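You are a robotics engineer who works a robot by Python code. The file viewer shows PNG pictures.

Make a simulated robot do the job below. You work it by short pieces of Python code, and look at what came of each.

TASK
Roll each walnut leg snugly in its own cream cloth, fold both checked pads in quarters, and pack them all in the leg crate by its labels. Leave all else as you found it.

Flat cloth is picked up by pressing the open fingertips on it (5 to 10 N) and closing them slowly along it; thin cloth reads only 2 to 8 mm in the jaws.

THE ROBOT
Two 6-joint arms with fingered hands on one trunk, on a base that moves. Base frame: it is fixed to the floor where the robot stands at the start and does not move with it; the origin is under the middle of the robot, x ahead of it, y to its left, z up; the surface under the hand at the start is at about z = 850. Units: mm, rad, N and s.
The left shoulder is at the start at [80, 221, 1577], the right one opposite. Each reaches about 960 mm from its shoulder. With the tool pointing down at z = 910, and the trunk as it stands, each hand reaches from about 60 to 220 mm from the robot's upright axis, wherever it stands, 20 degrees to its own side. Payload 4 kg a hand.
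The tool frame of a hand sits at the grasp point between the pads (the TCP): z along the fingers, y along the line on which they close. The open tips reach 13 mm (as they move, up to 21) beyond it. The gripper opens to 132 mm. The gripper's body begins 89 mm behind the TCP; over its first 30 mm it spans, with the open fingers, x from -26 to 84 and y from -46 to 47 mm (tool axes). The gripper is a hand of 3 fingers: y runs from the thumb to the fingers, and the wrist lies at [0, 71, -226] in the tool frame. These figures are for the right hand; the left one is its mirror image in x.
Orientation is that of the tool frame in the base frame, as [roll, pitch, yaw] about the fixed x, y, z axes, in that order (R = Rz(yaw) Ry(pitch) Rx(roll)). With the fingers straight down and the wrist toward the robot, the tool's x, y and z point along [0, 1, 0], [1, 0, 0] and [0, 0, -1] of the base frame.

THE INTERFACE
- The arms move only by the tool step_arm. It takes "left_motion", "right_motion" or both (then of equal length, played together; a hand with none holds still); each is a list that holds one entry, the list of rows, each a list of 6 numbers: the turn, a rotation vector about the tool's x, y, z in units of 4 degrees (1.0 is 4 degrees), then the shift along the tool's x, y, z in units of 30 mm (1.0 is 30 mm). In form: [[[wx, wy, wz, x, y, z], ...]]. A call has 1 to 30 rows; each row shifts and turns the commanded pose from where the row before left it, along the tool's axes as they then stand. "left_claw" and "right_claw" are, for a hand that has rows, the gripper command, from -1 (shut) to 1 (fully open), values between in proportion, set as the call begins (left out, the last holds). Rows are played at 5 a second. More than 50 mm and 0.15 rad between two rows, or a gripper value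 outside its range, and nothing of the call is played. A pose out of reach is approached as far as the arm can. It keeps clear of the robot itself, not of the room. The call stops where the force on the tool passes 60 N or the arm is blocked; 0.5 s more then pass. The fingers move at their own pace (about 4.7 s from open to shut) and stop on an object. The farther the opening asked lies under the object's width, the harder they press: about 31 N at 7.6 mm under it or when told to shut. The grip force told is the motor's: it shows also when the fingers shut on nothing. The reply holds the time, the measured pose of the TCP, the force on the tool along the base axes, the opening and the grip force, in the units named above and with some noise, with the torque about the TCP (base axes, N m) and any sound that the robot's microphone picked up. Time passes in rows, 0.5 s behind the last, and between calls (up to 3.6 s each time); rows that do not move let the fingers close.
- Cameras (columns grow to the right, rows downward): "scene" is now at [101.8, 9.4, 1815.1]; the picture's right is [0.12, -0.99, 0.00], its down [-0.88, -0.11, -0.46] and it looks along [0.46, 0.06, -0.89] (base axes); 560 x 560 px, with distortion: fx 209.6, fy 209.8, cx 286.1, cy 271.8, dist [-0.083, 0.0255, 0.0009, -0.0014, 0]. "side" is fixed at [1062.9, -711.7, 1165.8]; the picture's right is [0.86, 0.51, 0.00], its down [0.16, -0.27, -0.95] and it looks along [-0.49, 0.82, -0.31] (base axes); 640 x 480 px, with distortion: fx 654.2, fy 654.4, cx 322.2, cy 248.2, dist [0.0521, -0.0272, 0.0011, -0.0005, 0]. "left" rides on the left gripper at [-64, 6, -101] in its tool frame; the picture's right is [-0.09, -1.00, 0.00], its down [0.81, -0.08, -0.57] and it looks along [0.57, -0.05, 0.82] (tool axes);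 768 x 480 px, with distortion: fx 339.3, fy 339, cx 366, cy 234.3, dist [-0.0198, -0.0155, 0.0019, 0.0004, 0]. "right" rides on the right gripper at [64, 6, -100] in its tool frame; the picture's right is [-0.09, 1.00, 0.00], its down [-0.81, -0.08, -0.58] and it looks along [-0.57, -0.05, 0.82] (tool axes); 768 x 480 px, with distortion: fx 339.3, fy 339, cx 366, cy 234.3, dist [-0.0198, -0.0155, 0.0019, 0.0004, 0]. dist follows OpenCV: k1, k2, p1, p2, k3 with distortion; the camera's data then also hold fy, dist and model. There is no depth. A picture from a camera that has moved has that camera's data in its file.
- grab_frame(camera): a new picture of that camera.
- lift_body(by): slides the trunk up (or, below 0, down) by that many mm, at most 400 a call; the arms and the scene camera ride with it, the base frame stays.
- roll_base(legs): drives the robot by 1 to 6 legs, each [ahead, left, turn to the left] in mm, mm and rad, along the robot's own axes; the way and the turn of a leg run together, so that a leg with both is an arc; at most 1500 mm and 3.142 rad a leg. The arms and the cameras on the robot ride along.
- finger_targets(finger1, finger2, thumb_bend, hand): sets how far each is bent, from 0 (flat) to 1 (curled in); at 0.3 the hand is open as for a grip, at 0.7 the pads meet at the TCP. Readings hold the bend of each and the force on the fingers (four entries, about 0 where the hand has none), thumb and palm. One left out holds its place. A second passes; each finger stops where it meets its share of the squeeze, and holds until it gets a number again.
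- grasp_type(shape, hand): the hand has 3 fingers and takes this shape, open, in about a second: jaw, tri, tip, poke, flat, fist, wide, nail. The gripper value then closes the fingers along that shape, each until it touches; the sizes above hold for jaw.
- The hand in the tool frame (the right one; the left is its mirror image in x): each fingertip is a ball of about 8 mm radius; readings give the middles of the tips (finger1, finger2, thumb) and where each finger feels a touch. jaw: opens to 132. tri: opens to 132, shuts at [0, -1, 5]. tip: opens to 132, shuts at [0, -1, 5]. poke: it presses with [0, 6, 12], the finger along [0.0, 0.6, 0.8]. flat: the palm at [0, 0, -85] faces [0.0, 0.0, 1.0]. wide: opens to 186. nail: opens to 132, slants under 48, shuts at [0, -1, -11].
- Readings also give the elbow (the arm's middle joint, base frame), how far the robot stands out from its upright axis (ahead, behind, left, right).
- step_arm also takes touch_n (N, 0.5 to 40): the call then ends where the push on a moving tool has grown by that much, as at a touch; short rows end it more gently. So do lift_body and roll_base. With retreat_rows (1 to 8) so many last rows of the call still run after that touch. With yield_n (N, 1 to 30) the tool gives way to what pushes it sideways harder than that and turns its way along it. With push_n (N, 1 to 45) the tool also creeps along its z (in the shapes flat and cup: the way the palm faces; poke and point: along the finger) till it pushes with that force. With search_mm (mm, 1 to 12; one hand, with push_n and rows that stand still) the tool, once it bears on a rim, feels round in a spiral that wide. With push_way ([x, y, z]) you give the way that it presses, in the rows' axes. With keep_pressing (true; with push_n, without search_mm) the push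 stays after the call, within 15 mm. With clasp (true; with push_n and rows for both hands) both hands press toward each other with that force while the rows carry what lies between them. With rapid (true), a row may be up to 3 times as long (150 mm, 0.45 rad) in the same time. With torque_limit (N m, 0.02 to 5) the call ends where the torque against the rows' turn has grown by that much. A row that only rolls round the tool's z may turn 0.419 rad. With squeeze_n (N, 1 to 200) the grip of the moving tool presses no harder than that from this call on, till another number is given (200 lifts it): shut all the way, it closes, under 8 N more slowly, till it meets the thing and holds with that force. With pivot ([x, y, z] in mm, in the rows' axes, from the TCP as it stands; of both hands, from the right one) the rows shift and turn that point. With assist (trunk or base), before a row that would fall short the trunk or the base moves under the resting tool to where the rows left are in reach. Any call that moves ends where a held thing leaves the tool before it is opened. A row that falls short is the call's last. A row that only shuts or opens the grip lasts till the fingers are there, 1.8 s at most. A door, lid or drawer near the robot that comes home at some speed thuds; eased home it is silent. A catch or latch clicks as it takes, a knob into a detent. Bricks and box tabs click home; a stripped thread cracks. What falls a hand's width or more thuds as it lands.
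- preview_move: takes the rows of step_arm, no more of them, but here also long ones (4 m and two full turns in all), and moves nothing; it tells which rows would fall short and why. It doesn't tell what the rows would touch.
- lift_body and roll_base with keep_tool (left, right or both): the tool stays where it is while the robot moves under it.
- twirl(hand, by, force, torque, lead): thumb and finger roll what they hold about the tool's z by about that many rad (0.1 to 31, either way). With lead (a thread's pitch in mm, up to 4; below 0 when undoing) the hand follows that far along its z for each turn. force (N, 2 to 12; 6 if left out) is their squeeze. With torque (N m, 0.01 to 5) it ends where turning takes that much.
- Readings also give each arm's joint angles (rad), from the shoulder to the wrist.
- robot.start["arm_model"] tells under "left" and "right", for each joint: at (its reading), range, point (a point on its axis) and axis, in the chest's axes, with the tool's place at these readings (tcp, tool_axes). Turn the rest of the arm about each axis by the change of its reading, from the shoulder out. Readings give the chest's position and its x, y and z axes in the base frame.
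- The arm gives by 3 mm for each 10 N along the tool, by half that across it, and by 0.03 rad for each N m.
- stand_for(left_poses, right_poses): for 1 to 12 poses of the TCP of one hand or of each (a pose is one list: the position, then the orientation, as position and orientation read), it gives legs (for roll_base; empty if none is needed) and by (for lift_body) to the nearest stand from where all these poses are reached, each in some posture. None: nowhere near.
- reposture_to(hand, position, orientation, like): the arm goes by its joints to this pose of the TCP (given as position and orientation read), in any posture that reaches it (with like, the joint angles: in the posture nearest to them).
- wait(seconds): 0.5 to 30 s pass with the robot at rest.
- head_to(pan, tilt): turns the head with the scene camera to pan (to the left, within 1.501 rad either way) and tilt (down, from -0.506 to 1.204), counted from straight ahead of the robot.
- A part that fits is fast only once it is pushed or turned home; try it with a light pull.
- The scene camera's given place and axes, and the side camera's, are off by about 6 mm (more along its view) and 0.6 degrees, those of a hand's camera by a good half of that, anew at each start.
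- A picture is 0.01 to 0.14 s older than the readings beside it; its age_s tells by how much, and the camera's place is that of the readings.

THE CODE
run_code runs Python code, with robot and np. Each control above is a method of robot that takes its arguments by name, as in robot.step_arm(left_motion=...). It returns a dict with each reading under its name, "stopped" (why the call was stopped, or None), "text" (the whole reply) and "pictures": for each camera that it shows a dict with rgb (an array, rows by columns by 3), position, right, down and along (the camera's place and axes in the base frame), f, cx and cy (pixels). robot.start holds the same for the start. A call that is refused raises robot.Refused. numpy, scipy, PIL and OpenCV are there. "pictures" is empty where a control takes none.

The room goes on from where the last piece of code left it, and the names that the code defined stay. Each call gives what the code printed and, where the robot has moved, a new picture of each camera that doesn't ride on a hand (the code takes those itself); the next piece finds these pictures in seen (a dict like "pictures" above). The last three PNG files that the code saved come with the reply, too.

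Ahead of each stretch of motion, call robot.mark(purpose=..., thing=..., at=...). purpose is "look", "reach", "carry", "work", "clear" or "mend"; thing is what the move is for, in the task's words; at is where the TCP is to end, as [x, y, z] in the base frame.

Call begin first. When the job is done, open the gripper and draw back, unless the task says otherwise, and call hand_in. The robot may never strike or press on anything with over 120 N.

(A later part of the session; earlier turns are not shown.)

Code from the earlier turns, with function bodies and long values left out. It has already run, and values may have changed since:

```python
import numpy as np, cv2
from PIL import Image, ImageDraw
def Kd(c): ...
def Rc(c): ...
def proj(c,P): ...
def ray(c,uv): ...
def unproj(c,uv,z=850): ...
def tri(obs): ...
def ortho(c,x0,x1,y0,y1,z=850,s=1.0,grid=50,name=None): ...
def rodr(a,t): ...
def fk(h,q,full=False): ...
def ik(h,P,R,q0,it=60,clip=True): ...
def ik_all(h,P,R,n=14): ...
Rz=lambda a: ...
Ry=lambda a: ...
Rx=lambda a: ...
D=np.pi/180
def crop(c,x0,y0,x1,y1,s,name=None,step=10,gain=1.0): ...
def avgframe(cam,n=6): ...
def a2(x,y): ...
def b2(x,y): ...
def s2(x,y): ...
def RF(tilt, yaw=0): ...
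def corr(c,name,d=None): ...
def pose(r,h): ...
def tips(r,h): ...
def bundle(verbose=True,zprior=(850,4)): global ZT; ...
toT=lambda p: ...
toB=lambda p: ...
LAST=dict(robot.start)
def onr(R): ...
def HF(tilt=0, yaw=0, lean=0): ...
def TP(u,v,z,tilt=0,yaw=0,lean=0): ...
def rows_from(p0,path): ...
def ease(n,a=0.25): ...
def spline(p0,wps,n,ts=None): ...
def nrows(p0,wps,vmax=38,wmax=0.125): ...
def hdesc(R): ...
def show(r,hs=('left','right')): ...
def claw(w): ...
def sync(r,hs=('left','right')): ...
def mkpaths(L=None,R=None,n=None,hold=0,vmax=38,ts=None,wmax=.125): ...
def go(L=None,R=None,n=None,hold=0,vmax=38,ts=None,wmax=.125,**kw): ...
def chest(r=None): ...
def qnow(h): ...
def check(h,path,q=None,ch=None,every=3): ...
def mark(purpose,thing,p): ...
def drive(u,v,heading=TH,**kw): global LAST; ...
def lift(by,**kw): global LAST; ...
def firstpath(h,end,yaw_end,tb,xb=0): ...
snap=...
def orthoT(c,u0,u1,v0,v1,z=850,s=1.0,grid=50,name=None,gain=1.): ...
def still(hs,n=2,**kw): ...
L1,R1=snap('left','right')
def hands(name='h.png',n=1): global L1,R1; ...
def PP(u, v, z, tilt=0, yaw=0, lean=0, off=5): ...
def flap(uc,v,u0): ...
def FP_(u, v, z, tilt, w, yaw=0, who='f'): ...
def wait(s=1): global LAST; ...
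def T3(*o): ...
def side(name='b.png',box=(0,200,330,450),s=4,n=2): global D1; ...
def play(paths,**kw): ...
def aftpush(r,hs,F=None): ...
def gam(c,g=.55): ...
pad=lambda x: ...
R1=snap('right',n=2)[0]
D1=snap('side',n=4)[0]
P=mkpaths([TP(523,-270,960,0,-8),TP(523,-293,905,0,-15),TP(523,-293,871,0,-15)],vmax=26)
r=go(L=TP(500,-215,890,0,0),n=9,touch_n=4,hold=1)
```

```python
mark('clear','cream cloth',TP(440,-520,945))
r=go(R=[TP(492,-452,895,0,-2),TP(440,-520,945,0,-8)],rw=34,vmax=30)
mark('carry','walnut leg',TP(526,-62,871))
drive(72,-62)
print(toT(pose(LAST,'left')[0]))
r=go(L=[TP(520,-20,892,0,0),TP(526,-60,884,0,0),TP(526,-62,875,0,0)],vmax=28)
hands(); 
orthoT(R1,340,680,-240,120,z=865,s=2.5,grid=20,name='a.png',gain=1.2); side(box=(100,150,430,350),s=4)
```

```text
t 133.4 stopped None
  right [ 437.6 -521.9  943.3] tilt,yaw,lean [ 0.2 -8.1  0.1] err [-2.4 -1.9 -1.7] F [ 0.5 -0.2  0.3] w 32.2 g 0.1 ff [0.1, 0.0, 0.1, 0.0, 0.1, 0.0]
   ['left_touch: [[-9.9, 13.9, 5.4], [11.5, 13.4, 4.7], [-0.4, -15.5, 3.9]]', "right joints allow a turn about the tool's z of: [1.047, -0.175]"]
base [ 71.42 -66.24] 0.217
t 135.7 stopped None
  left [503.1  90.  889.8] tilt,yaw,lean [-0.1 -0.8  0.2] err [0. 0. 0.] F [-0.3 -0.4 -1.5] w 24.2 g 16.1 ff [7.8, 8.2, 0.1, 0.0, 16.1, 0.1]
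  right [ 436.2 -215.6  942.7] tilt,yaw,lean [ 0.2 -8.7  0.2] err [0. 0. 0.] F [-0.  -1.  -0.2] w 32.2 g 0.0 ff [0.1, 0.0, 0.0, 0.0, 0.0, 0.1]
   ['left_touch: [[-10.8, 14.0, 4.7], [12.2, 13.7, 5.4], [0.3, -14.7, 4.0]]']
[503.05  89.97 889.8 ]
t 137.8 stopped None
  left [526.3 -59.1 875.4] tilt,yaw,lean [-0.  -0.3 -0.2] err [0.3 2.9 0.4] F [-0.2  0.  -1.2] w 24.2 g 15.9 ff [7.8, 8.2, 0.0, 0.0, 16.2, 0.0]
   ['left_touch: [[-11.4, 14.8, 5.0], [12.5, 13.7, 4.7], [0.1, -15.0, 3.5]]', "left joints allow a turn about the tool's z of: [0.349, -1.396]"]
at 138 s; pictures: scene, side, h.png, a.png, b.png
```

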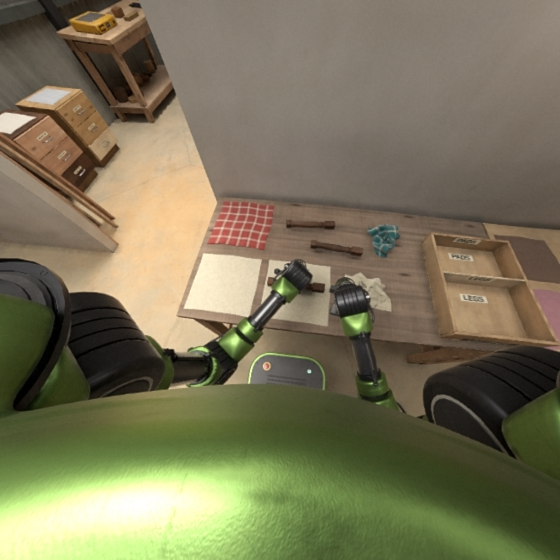

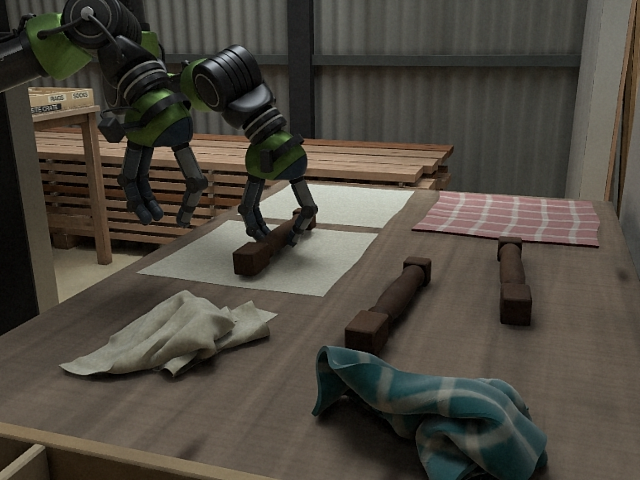

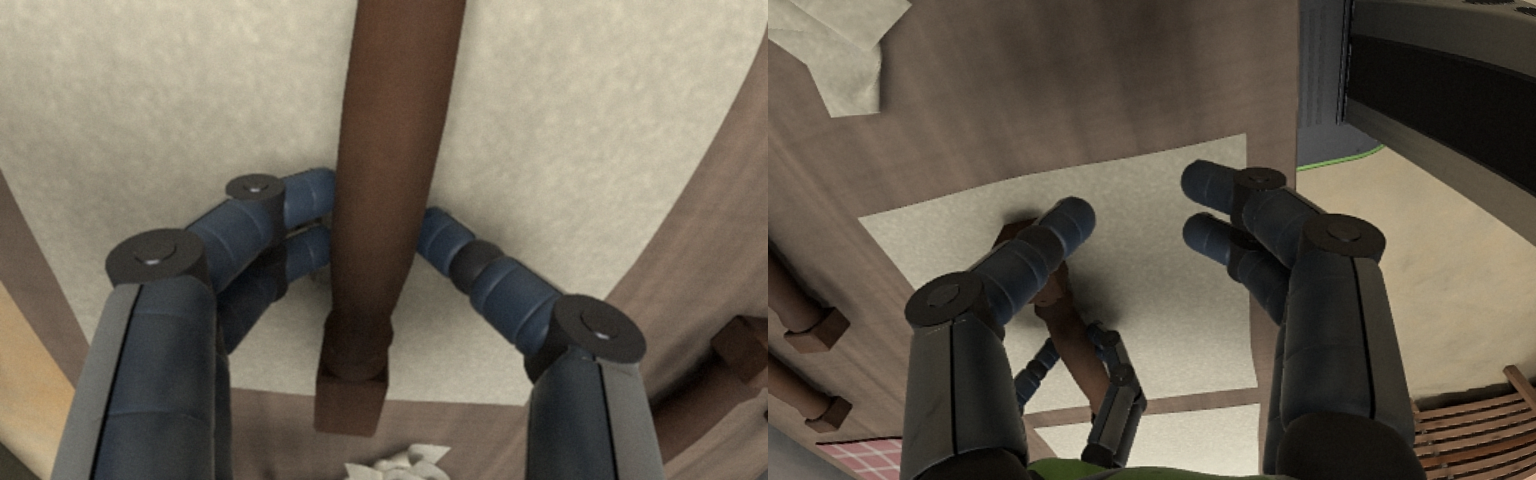

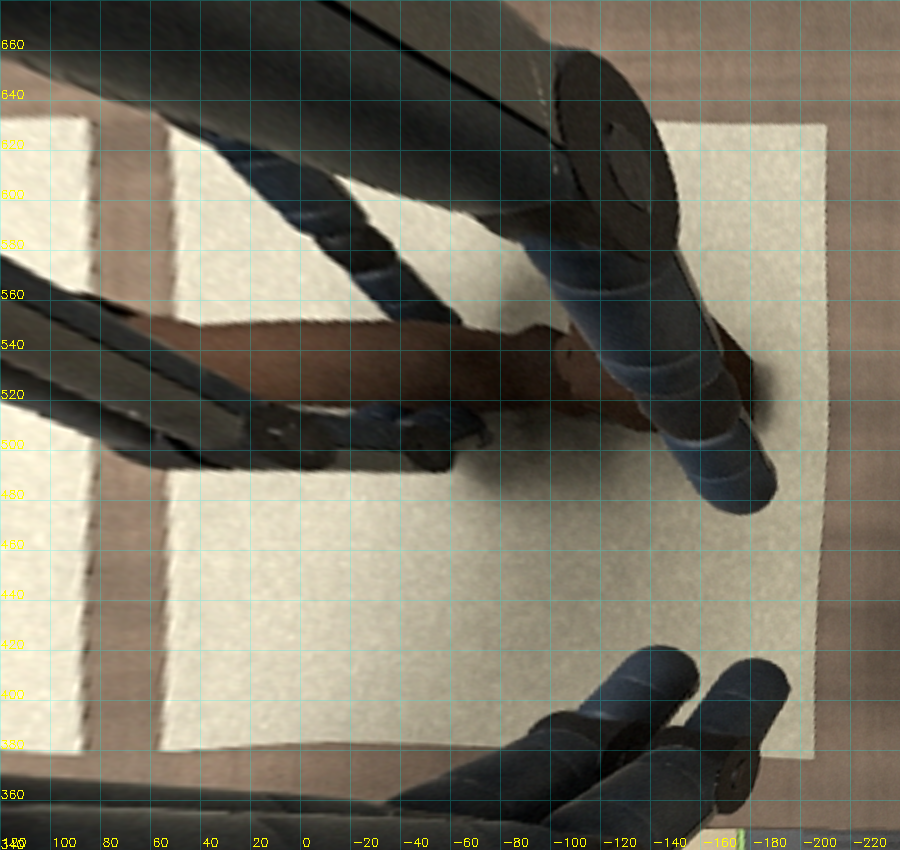

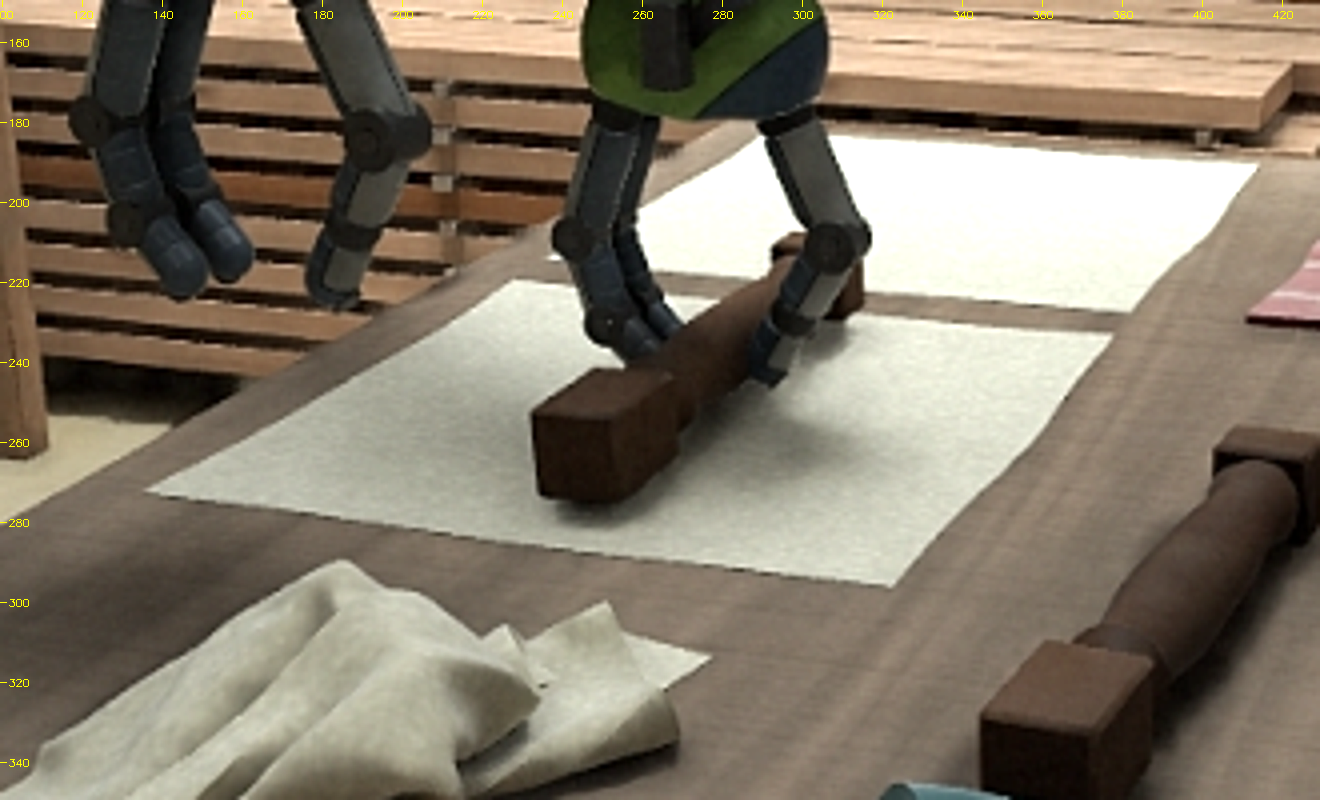

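```python
sync(LAST,['left'])
r=go(L=TP(526,-68,871.3,0,0.3),n=3,hold=1)
mark('reach','cream cloth',TP(408,25,870))
r=still(['left'],2,lw=42,quiet=True)
PL=[TP(524,-66,903,0,0),TP(470,-15,915,0,0),TP(413,22,895,0,0),TP(409,25,871,0,0)]
PR=[TP(420,-180,925,0,-4),TP(409,-153,895,0,0),TP(408,-150,871,0,0)]
r=go(L=PL,R=PR,vmax=24,lw=36,rw=36)
hands()
print(toT(tips(LAST,'left')),toT(tips(LAST,'right')))
a=orthoT(L1,330,580,-60,110,z=851,s=3,grid=20,gain=1.2);b=orthoT(R1,330,580,-230,-60,z=851,s=3,grid=20,gain=1.2)
Image.fromarray(np.hstack([a,b])).save('a.png')
```

```text
t 139.0 stopped None
  left [525.9 -68.6 870.8] tilt,yaw,lean [ 0.3  0.7 -0.1] err [-0.1 -0.6 -0.5] F [-0.5 -0.2 -1.7] w 24.2 g 16.1 ff [7.9, 8.3, 0.0, 0.0, 16.0, 0.1]
   ['left_touch: [[-11.4, 14.0, 5.6], [11.3, 13.7, 4.6], [-0.1, -15.2, 4.0]]', "left joints allow a turn about the tool's z of: [0.349, -1.396]"]
t 144.9 stopped None
  left [406.9  24.4 871.3] tilt,yaw,lean [ 0.1  0.1 -0.1] err [-2.1 -0.6  0.3] F [-0.3  0.1  0.3] w 36.9 g 0.1 ff [0.0, 0.0, 0.1, 0.1, 0.0, 0.1]
  right [ 407.6 -147.8  871.1] tilt,yaw,lean [-0.1 -0.1 -0.3] err [-0.4  2.2  0.1] F [ 0.5 -0.2  0.8] w 34.3 g 0.2 ff [0.0, 0.0, 0.0, 0.0, 0.2, 0.1]
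   ["left joints allow a turn about the tool's z of: [0.349, -1.222]", "right joints allow a turn about the tool's z of: [1.222, -0.349]"]
[[381.06  35.96 865.84]
 [381.31  11.97 866.28]
 [433.58  24.76 866.34]] [[ 382.28 -159.7   866.5 ]
 [ 381.21 -135.6   865.58]
 [ 435.   -147.96  867.06]]
at 145 s; pictures: scene, side, h.png, a.png
```

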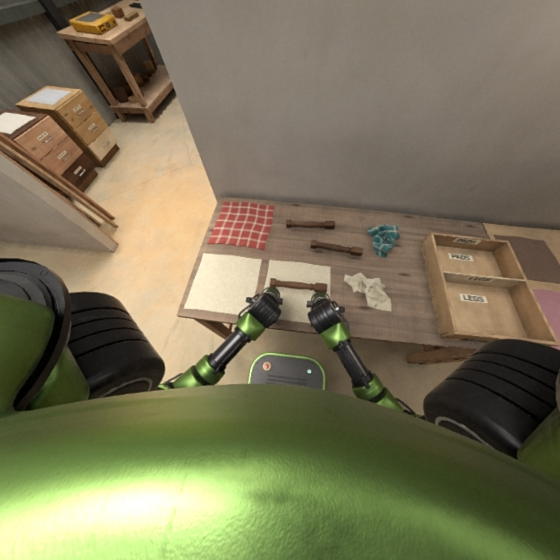

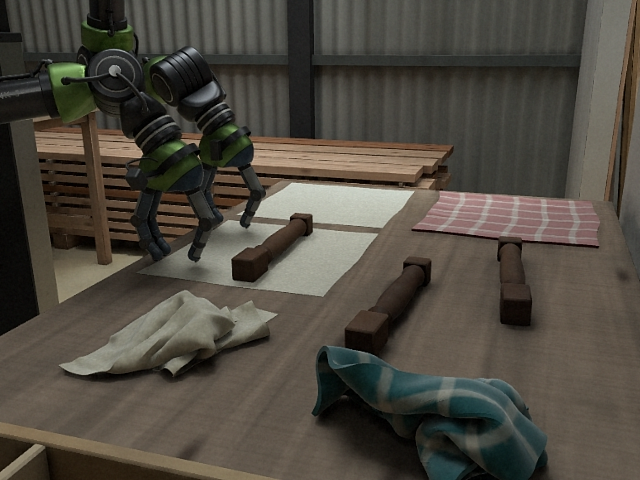

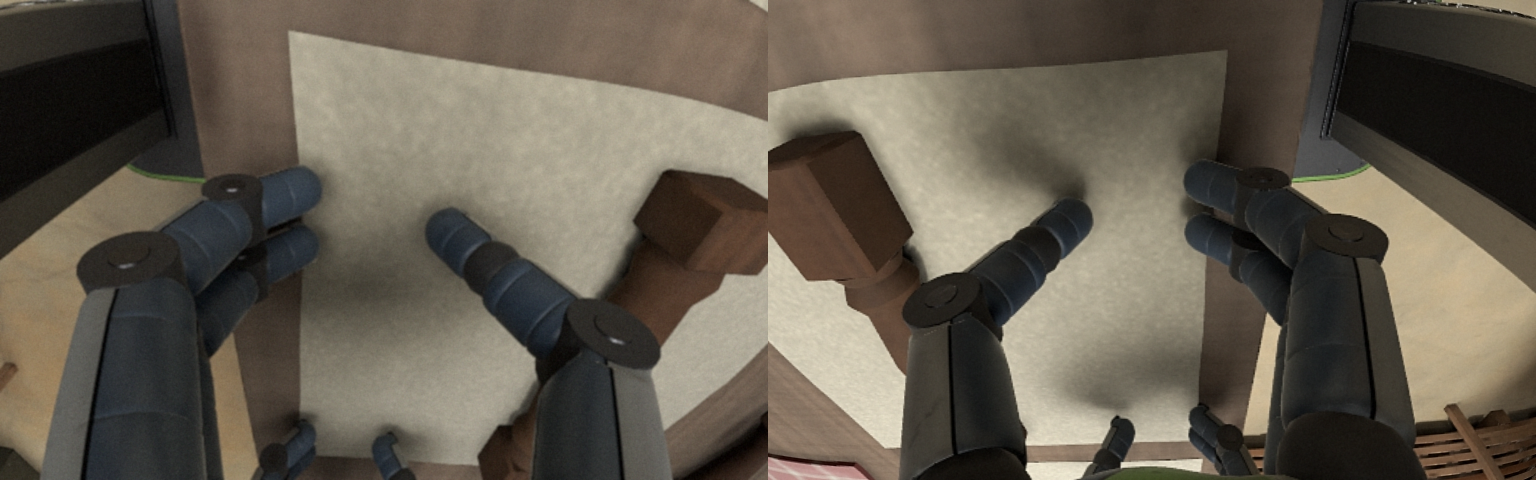

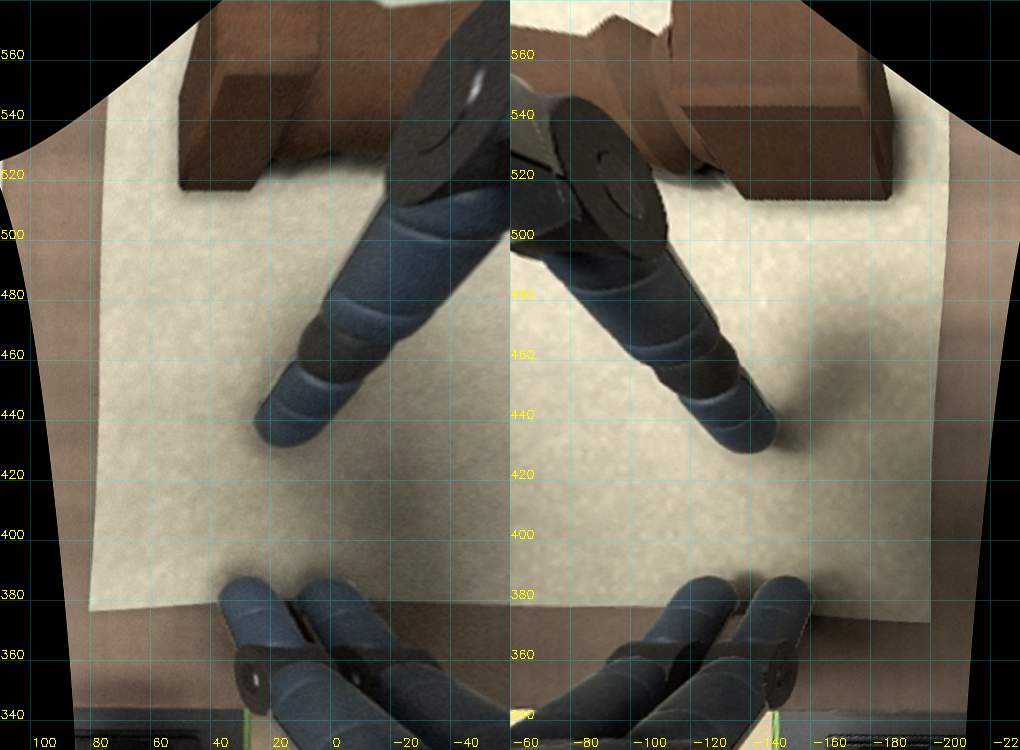

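```python
mark('work','cream cloth',TP(410,21,864))
sync(LAST)
r=go(L=TP(410,24.5,865.3),R=TP(407,-148,865.3),n=2,quiet=True)
r=still(['left','right'],3,push_n=5.5,quiet=True)
r=go(L=TP(410,20.5,865.3),R=TP(407,-144,865.3),n=10,push_n=5.5,lw=0,rw=0,squeeze_n=6)
print(r['left_fingertips'],r['right_fingertips'])
hands(); side(box=(100,150,430,350),s=4)
```

```text
t 151.5 stopped None
  left [410.6  20.3 865.1] tilt,yaw,lean [ 0.3  0.1 -0. ] err [ 0.6 -0.2 -0.2] F [0.5 1.7 5.1] w 0.0 g 5.9 ff [0.0, 0.1, 0.0, 0.1, 0.0, 0.0]
  right [ 407.7 -144.6  865.8] tilt,yaw,lean [ 0.5 -0.2  0.3] err [ 0.7 -0.6  0.5] F [ 1.7 -1.5  5.6] w 0.0 g 6.4 ff [0.0, 0.0, 0.0, 0.1, 0.0, 0.1]
   ["left joints allow a turn about the tool's z of: [0.349, -1.222]", "right joints allow a turn about the tool's z of: [1.222, -0.349]"]
[[-11.7, 5.1, 5.4], [11.9, 5.0, 4.8], [0.3, -6.4, 4.0]] [[12.1, 5.8, 6.1], [-12.0, 4.4, 6.0], [0.1, -7.5, 5.9]]
at 152 s; pictures: scene, side, h.png, b.png
```

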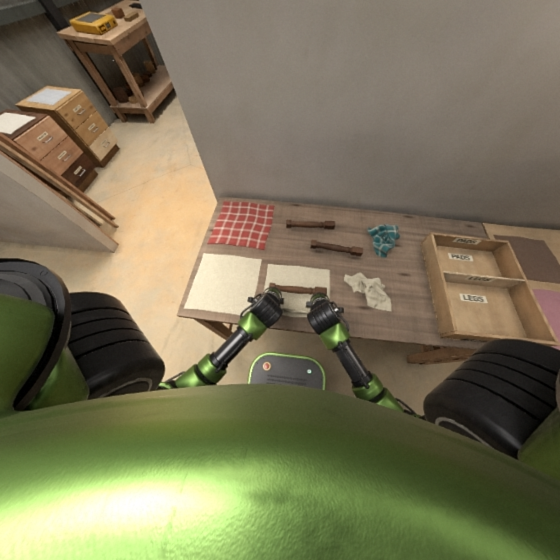

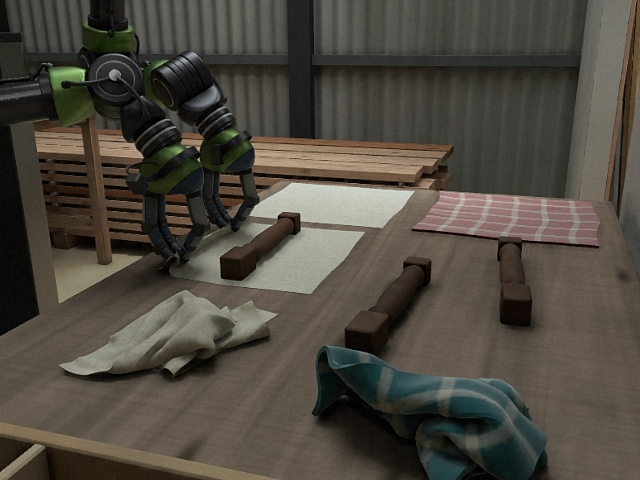

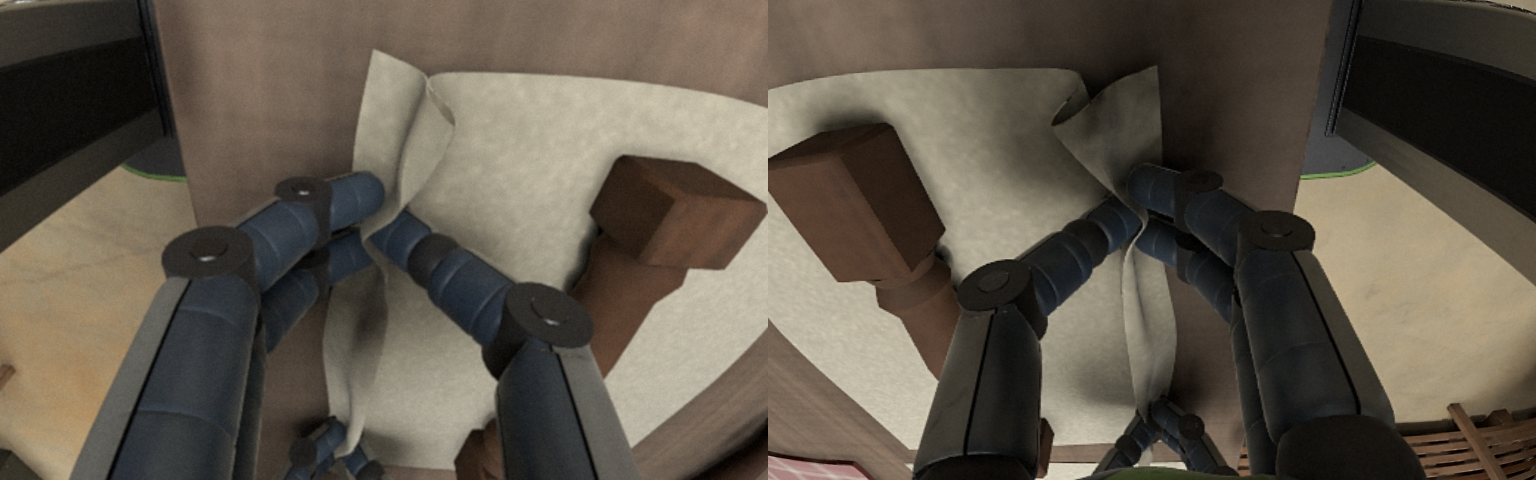

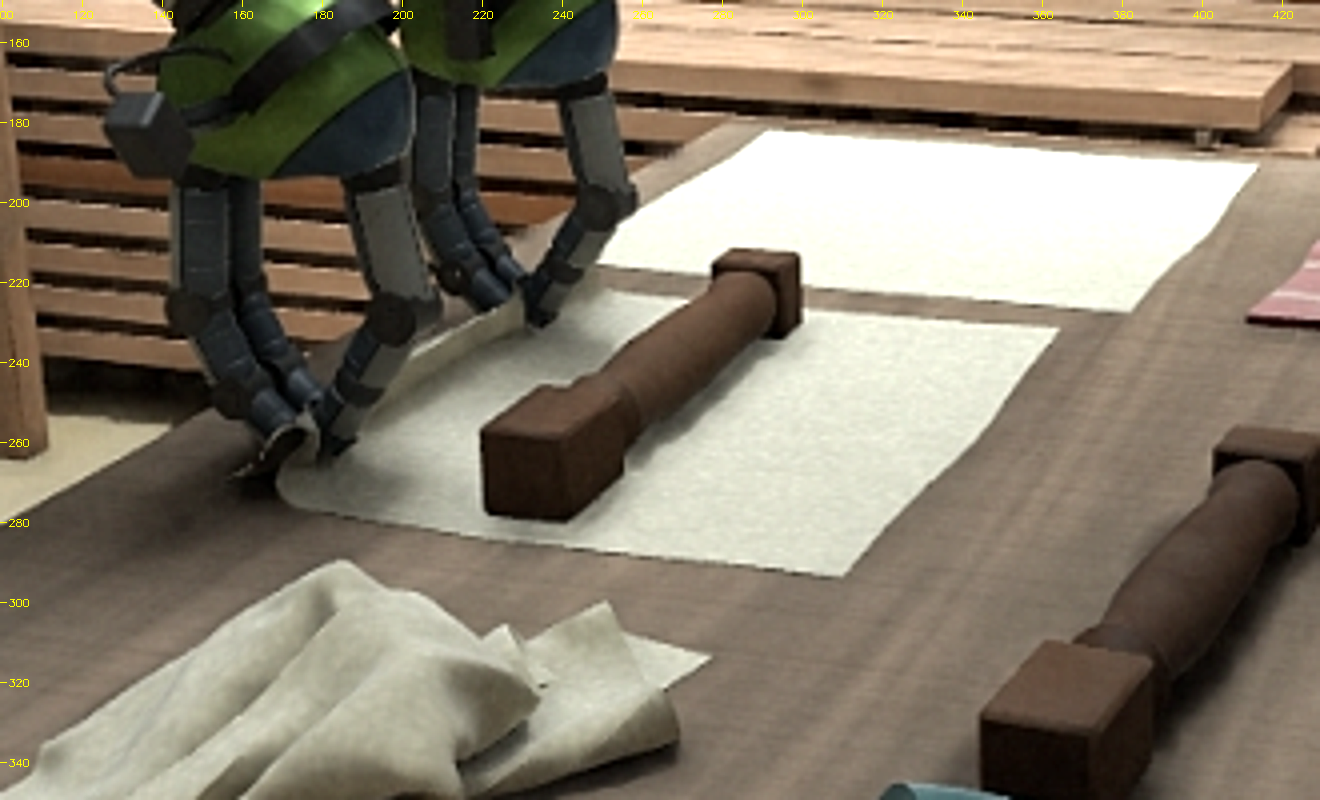

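```python
aftpush(LAST,['left','right'],5.5)
pl=toT(unproj(L1,[(622,156),(590,212)],851)); pr=toT(unproj(R1,[(893-768,124),(946-768,230)],851)); print(pl,pr, toT(unproj(D1,[(220.5,278),(240,279.5),(310,293.5),(364,231.5)],851)))
ucl=pl[:,0].mean()+15; ucr=pr[:,0].mean()+15; print(ucl,ucr)
def flap(uc,v,u0,dv): return [PP(u0+3,v,880,-3),PP(uc-65,v+dv*.5,905,-8),PP(uc-30,v+dv,917,-13),PP(uc+5,v+dv,913,-17),PP(uc+29,v+dv,899,-20)]
if abs(ucl-508)<8 and abs(ucr-506)<8:
    mark('work','cream cloth',PP(ucl+29,19,899,-20))
    r=go(L=flap(ucl,20.5,410,-1),R=flap(ucr,-144,407,1),n=13,hold=2)
    print(r['left_fingertips'],r['right_fingertips'])
    hands(); side(box=(100,150,430,350),s=4)
```

```text
[[495.78  50.88 851.  ]
 [495.    27.82 851.  ]] [[ 494.99 -185.28  851.  ]
 [ 494.66 -137.25  851.  ]] [[ 492.97 -185.24  851.  ]
 [ 520.45 -183.    851.  ]
 [ 625.81 -203.03  851.  ]
 [ 623.26   77.41  851.  ]]
510.3911134428511 509.8238483872683
t 154.6 stopped None
  left [541.1  19.8 902.2] tilt,yaw,lean [-19.7   0.   -0. ] err [-0.   0.3 -1.5] F [ 0.3 -1.   0.6] w 0.0 g 6.0 ff [0.0, 0.0, 0.0, 0.1, 0.1, 0.1]
  right [ 540.7 -142.6  903.5] tilt,yaw,lean [-19.7   0.    0.3] err [ 0.1  0.4 -0.2] F [-0.3  0.1  0.2] w 0.0 g 6.1 ff [0.0, 0.0, 0.1, 0.0, 0.1, 0.0]
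   ['left_mean force: [0.63, -0.83, 0.43]', 'right_mean force: [-0.22, -0.08, -0.01]', "left joints allow a turn about the tool's z of: [0.175, -1.047]", "right joints allow a turn about the tool's z of: [1.047, -0.175]"]
[[-11.7, 5.1, 5.4], [11.9, 5.0, 4.8], [0.3, -6.4, 4.0]] [[12.1, 5.8, 6.1], [-12.0, 4.4, 6.0], [0.1, -7.5, 5.9]]
at 155 s; pictures: scene, side, h.png, b.png
```

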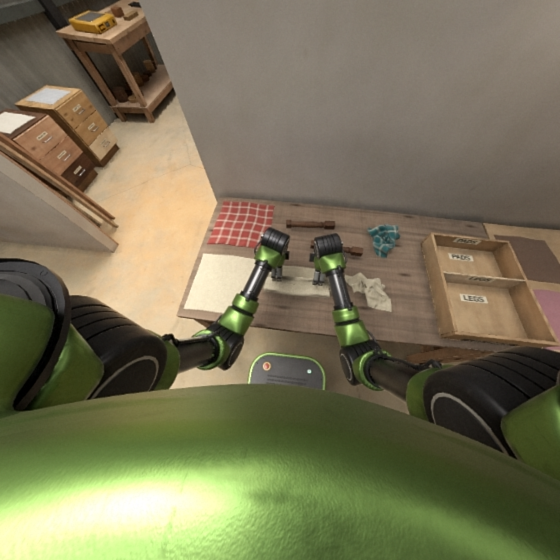

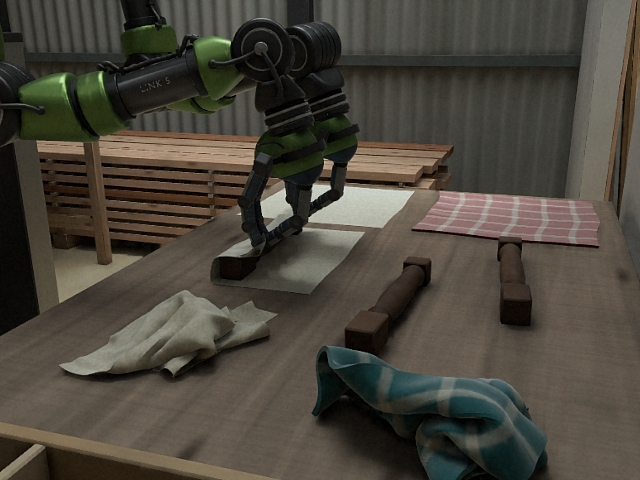

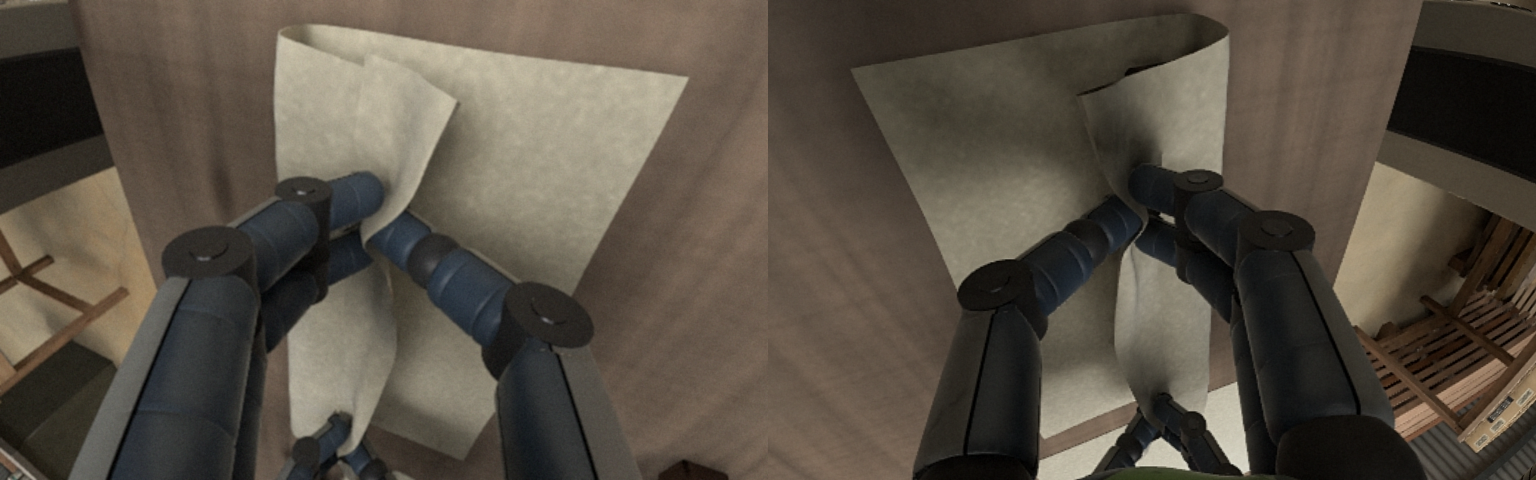

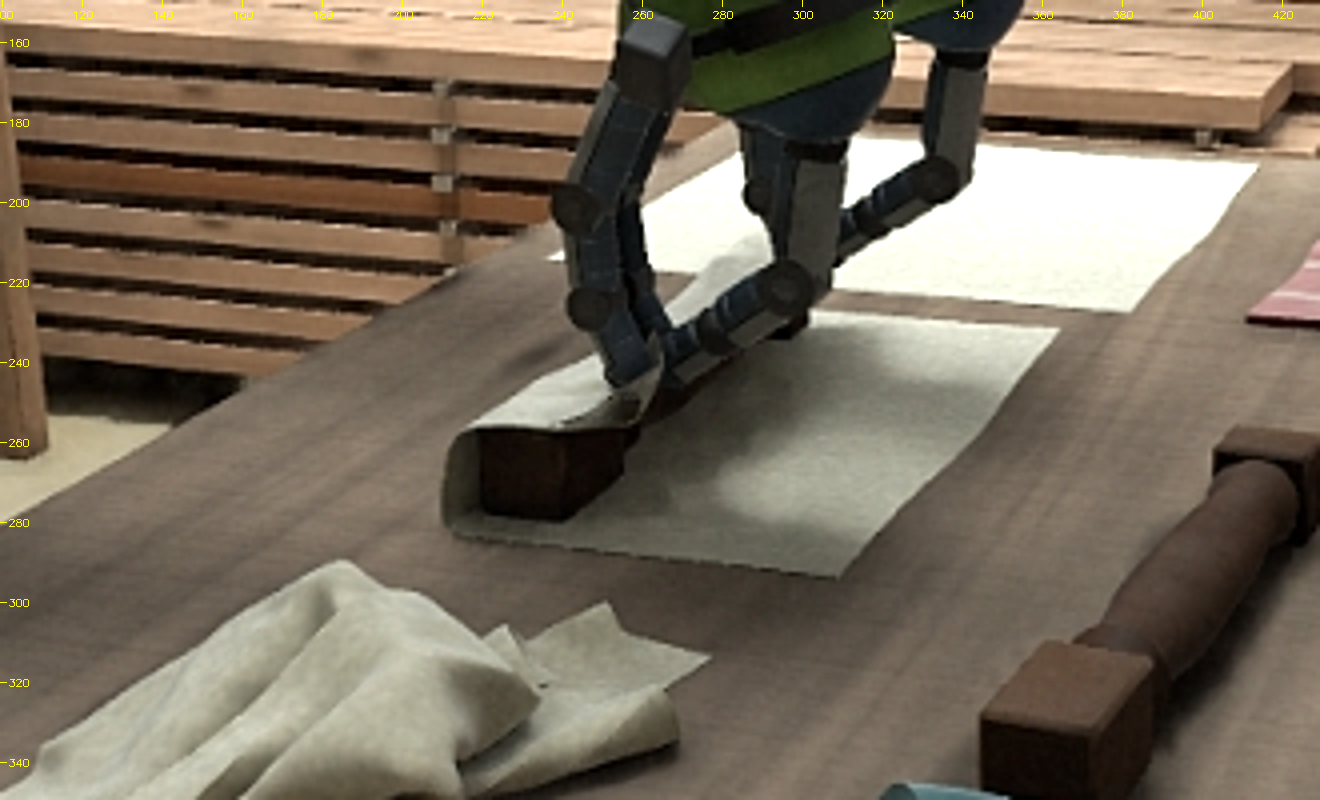

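```python
r=still(['left','right'],6,lw=18,rw=18)
print(r['left_fingertips'],r['right_fingertips'])
hands(); side(box=(100,150,430,350),s=4)
```

```text
t 156.6 stopped None
  left [541.   19.8 902.6] tilt,yaw,lean [-20.2   0.   -0.1] err [-0.1  0.3 -1.1] F [ 0.8 -1.   0.9] w 18.5 g 0.0 ff [0.1, 0.1, 0.0, 0.0, 0.0, 0.0]
  right [ 540.7 -142.4  903.4] tilt,yaw,lean [-19.7   0.    0.3] err [ 0.2  0.6 -0.3] F [ 0.2  0.1 -0.2] w 20.3 g 0.1 ff [0.0, 0.1, 0.0, 0.1, 0.0, 0.0]
   ['left_mean force: [0.91, -0.64, 0.6]', 'right_mean force: [-0.19, -0.02, 0.27]', "left joints allow a turn about the tool's z of: [0.175, -1.047]", "right joints allow a turn about the tool's z of: [1.047, -0.175]"]
[[-12.6, 17.0, 5.1], [12.6, 16.8, 4.6], [0.1, -17.9, 3.6]] [[11.7, 17.1, 5.2], [-12.1, 17.2, 5.1], [-0.1, -19.1, 3.8]]
at 157 s; pictures: scene, side, h.png, b.png
```

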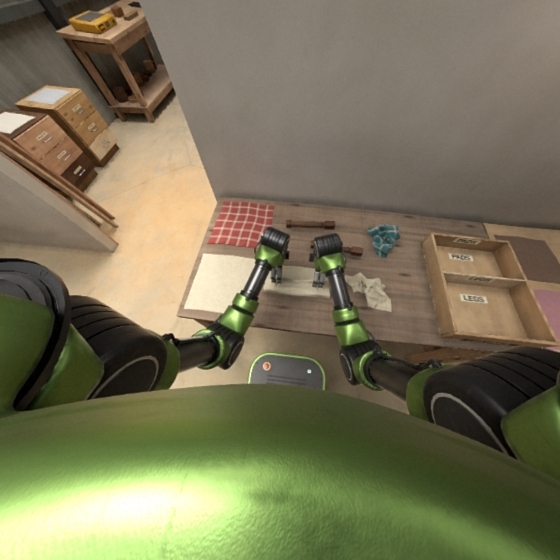

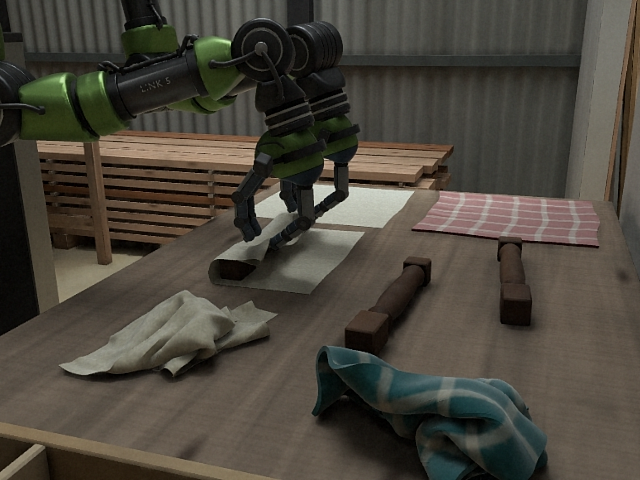

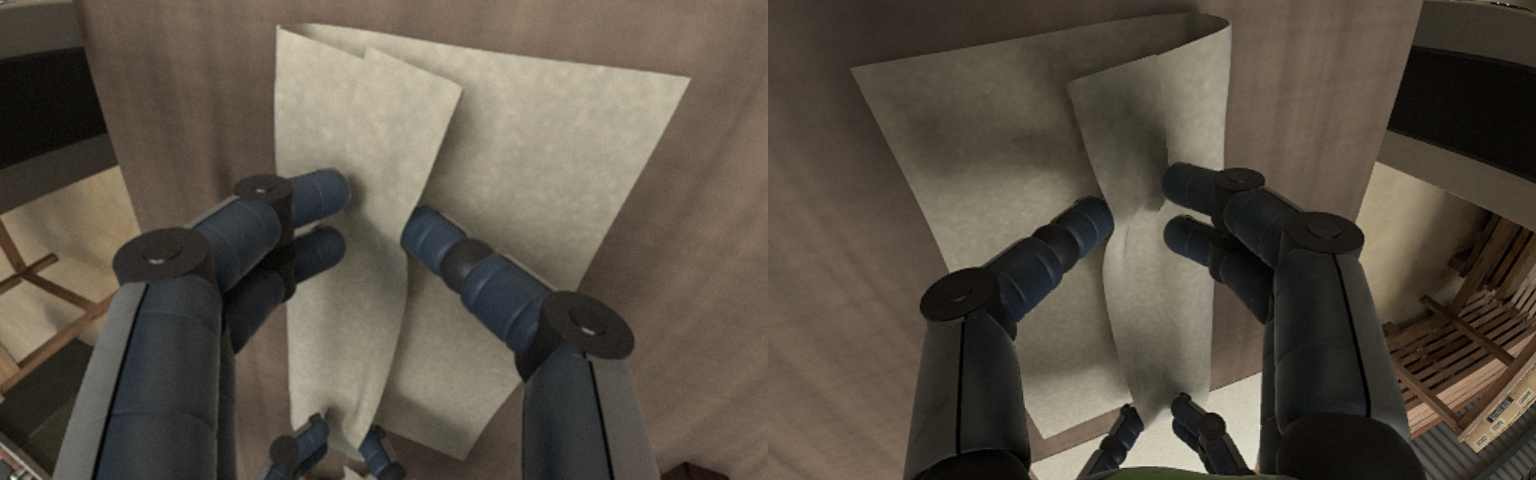

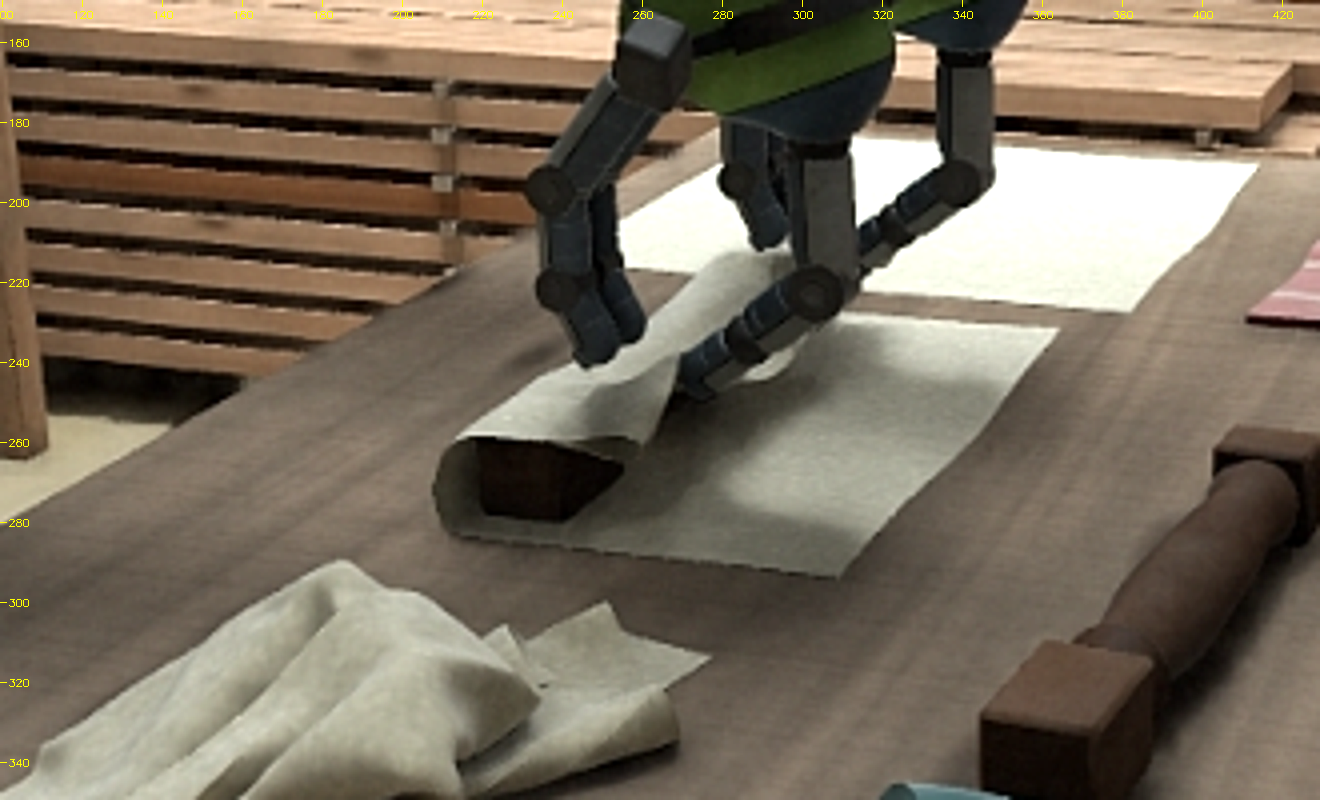

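```python
show(LAST)
print(toT(tips(LAST,'left')),toT(tips(LAST,'right')))
hands(n=2); D1=snap('side',n=4)[0]
crop(gam(D1,.7),190,200,380,305,7.5,'b.png')
print('fold tip R',T3((R1,(1067-768,82)),(D1,(259,264))))
print('rear bulge',toT(unproj(R1,[(1231-768,22)],868)),toT(unproj(L1,[(277,26)],868)))
print('far corners',toT(unproj(R1,[(851-768,68)],851)),toT(unproj(L1,[(691,78)],851)))
print('L fold',toT(unproj(L1,[(463,87),(368,47),(408,260)],882)))
```

```text
t 156.6 stopped None
  left [541.   19.8 902.6] tilt,yaw,lean [-20.2   0.   -0.1] err [-0.1  0.3 -1.1] F [ 0.8 -1.   0.9] w 18.5 g 0.0 ff [0.1, 0.1, 0.0, 0.0, 0.0, 0.0]
  right [ 540.7 -142.4  903.4] tilt,yaw,lean [-19.7   0.    0.3] err [ 0.2  0.6 -0.3] F [ 0.2  0.1 -0.2] w 20.3 g 0.1 ff [0.0, 0.1, 0.0, 0.1, 0.0, 0.0]
   ['left_mean force: [0.91, -0.64, 0.6]', 'right_mean force: [-0.19, -0.02, 0.27]', "left joints allow a turn about the tool's z of: [0.175, -1.047]", "right joints allow a turn about the tool's z of: [1.047, -0.175]"]
[[523.24  32.34 903.66]
 [523.62   7.14 904.11]
 [556.52  19.64 893.04]] [[ 522.85 -154.12  904.21]
 [ 522.77 -130.32  904.45]
 [ 557.4  -142.24  893.39]]
fold tip R (array([ 553. , -190. ,  878.5]), array([0.9, 0.9]))
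rear bulge [[ 482.01 -200.41  868.  ]] [[485.23  74.38 868.  ]]
far corners [[ 625.23 -202.7   851.  ]] [[627.6   77.65 851.  ]]
L fold [[558.63  66.39 882.  ]
 [526.98  73.2  882.  ]
 [553.46  -3.71 882.  ]]
at 157 s; pictures: h.png, b.png
```

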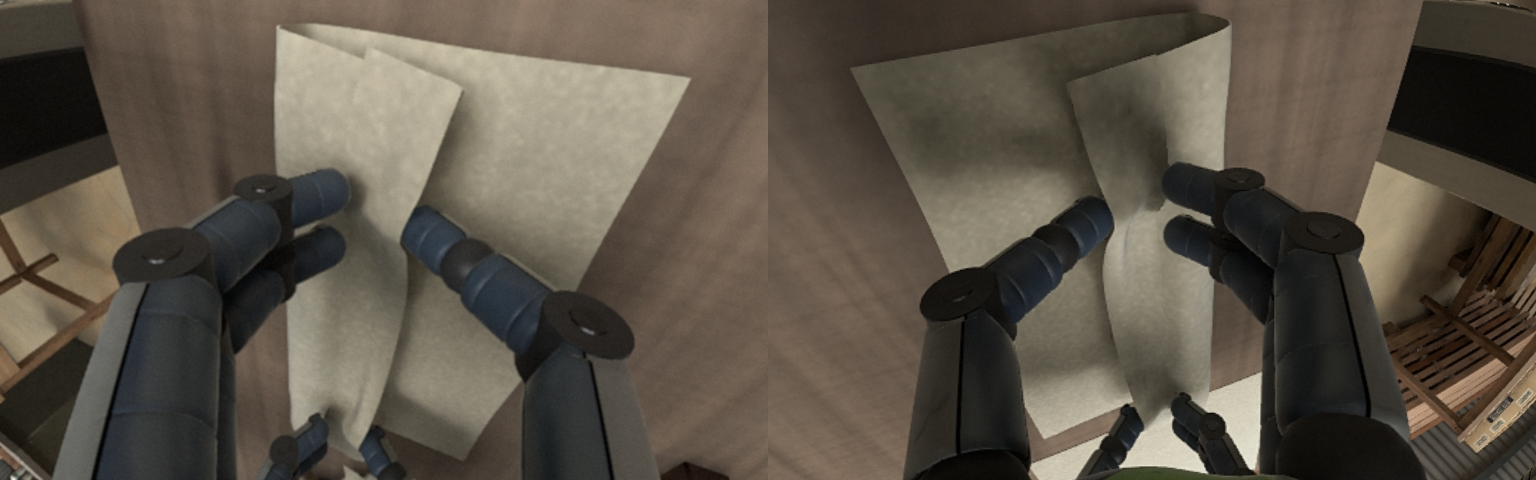

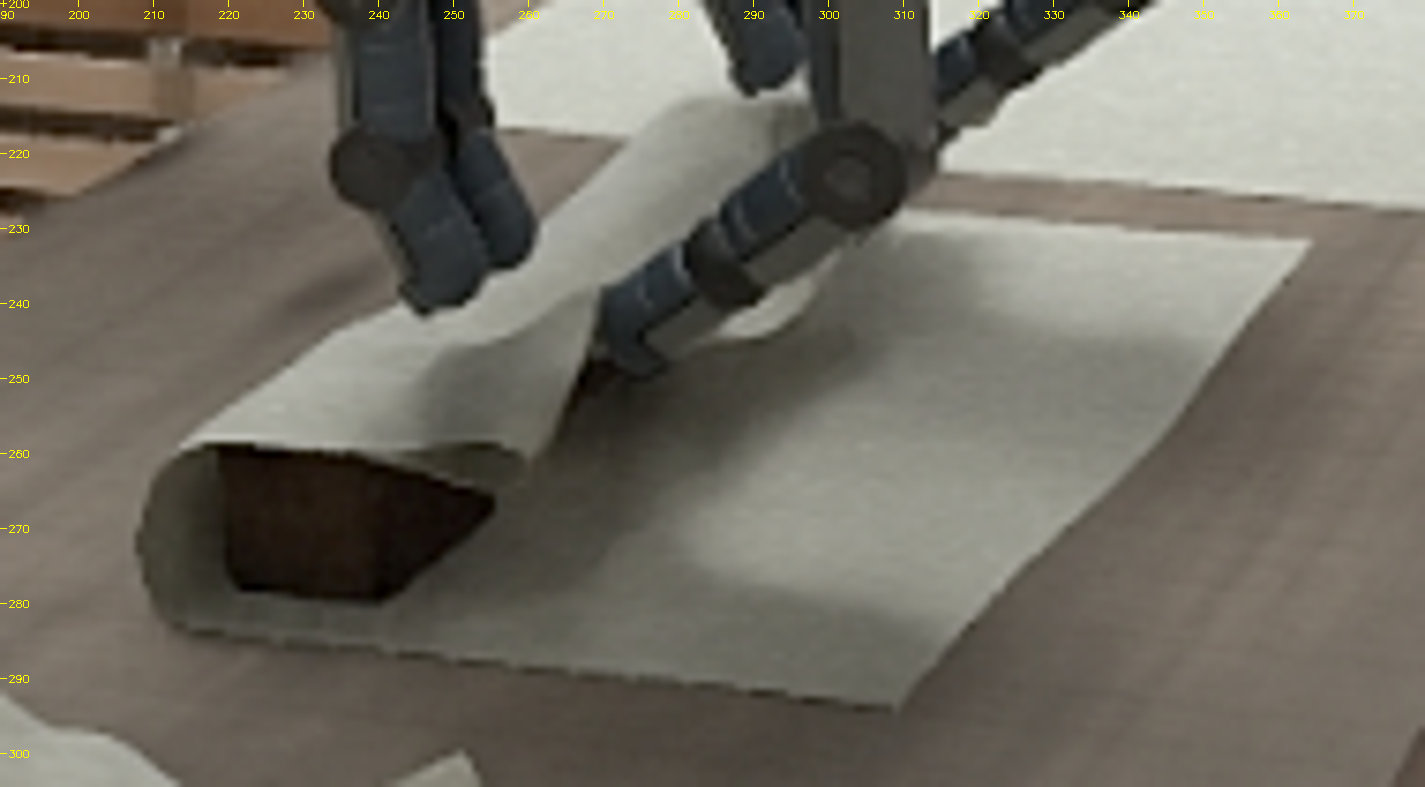

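```python
def FP_(u,v,z,tilt,w,yaw=0,who='f',lean=0):
    R=HF(tilt,yaw,lean); y=(w/2+8)*(1 if who=='f' else -1)
    return (toB([u,v,z])-R@np.array([0,y,4.5]),R)
def AX(u,v,z,tilt,lean=0,yaw=0,delta=7): # pose by the roll's axis
    R=HF(tilt,yaw,lean); return (toB([u,v,z])-(delta+4.5)*R[:,2],R)
sync(LAST)
uc=510; vL,vR=4,-108
def open_path(v0,v1,ln): return [FP_(515,v0,908,-5,35,lean=0),FP_(476,(v0+v1*2)/3,899,14,56,lean=ln*.7),FP_(uc-39,v1,866,28,56,lean=ln)]
P=mkpaths(open_path(20,vL,-6),open_path(-142.5,vR,6),n=12)
r=play(P,preview=True)
def strokepath(uc,v,ln,t0=28,t1=-44,lift=14,adv=10,n=14,zend=874,z0=866,yaw=0):
    out=[]
    for s_ in ease(n,.25):
        th=s_*(t0-t1)*D; thE=(t0-t1)*D
        hz=lambda a:15*(np.sin(a)+np.cos(a)-1)
        z=z0+hz(th)+s_*(zend-z0-hz(thE))+lift*np.sin(np.pi*s_**.8)
        out.append(AX(uc+adv*s_**2,v,z,t0+(t1-t0)*s_,ln,yaw))
    return out
for h,v,ln in(('left',vL,-6),('right',vR,6)):
    q=check(h,P[h],every=20); check(h,strokepath(uc,v,ln),q,every=7)
```

```text
every row is in reach
left fingertips at the last pose, as now bent (base frame): [[473.0, 124.0, 872.0], [478.0, 101.0, 875.0], [504.0, 121.0, 891.0]]
right fingertips at the last pose, as now bent (base frame): [[502.0, -10.0, 873.0], [497.0, 13.0, 876.0], [530.0, 7.0, 892.0]]
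left 0 [-0.33  0.11  1.75 -0.12 -1.51 -2.82]  dq 0.02
left 11 [-0.63 -0.42  1.99 -0.95 -0.69 -1.96]  dq 0.07
left 0 [-0.61 -0.4   1.97 -0.89 -0.69 -2.02]  dq 0.06
left 7 [-0.34 -0.01  1.86 -0.06 -1.4  -2.77]  dq 0.10
left 13 [-0.26  0.32  1.32  0.12 -1.69 -2.87]  dq 0.04
right 0 [-0.35  0.11  1.75 -0.12 -1.5  -2.81]  dq 0.02
right 11 [-0.71 -0.37  1.96 -0.98 -0.76 -1.92]  dq 0.07
right 0 [-0.69 -0.35  1.94 -0.93 -0.76 -1.96]  dq 0.05
right 7 [-0.41  0.02  1.83 -0.08 -1.41 -2.72]  dq 0.10
right 13 [-0.31  0.35  1.29  0.12 -1.67 -2.83]  dq 0.04
at 157 s; pictures: scene, side
```

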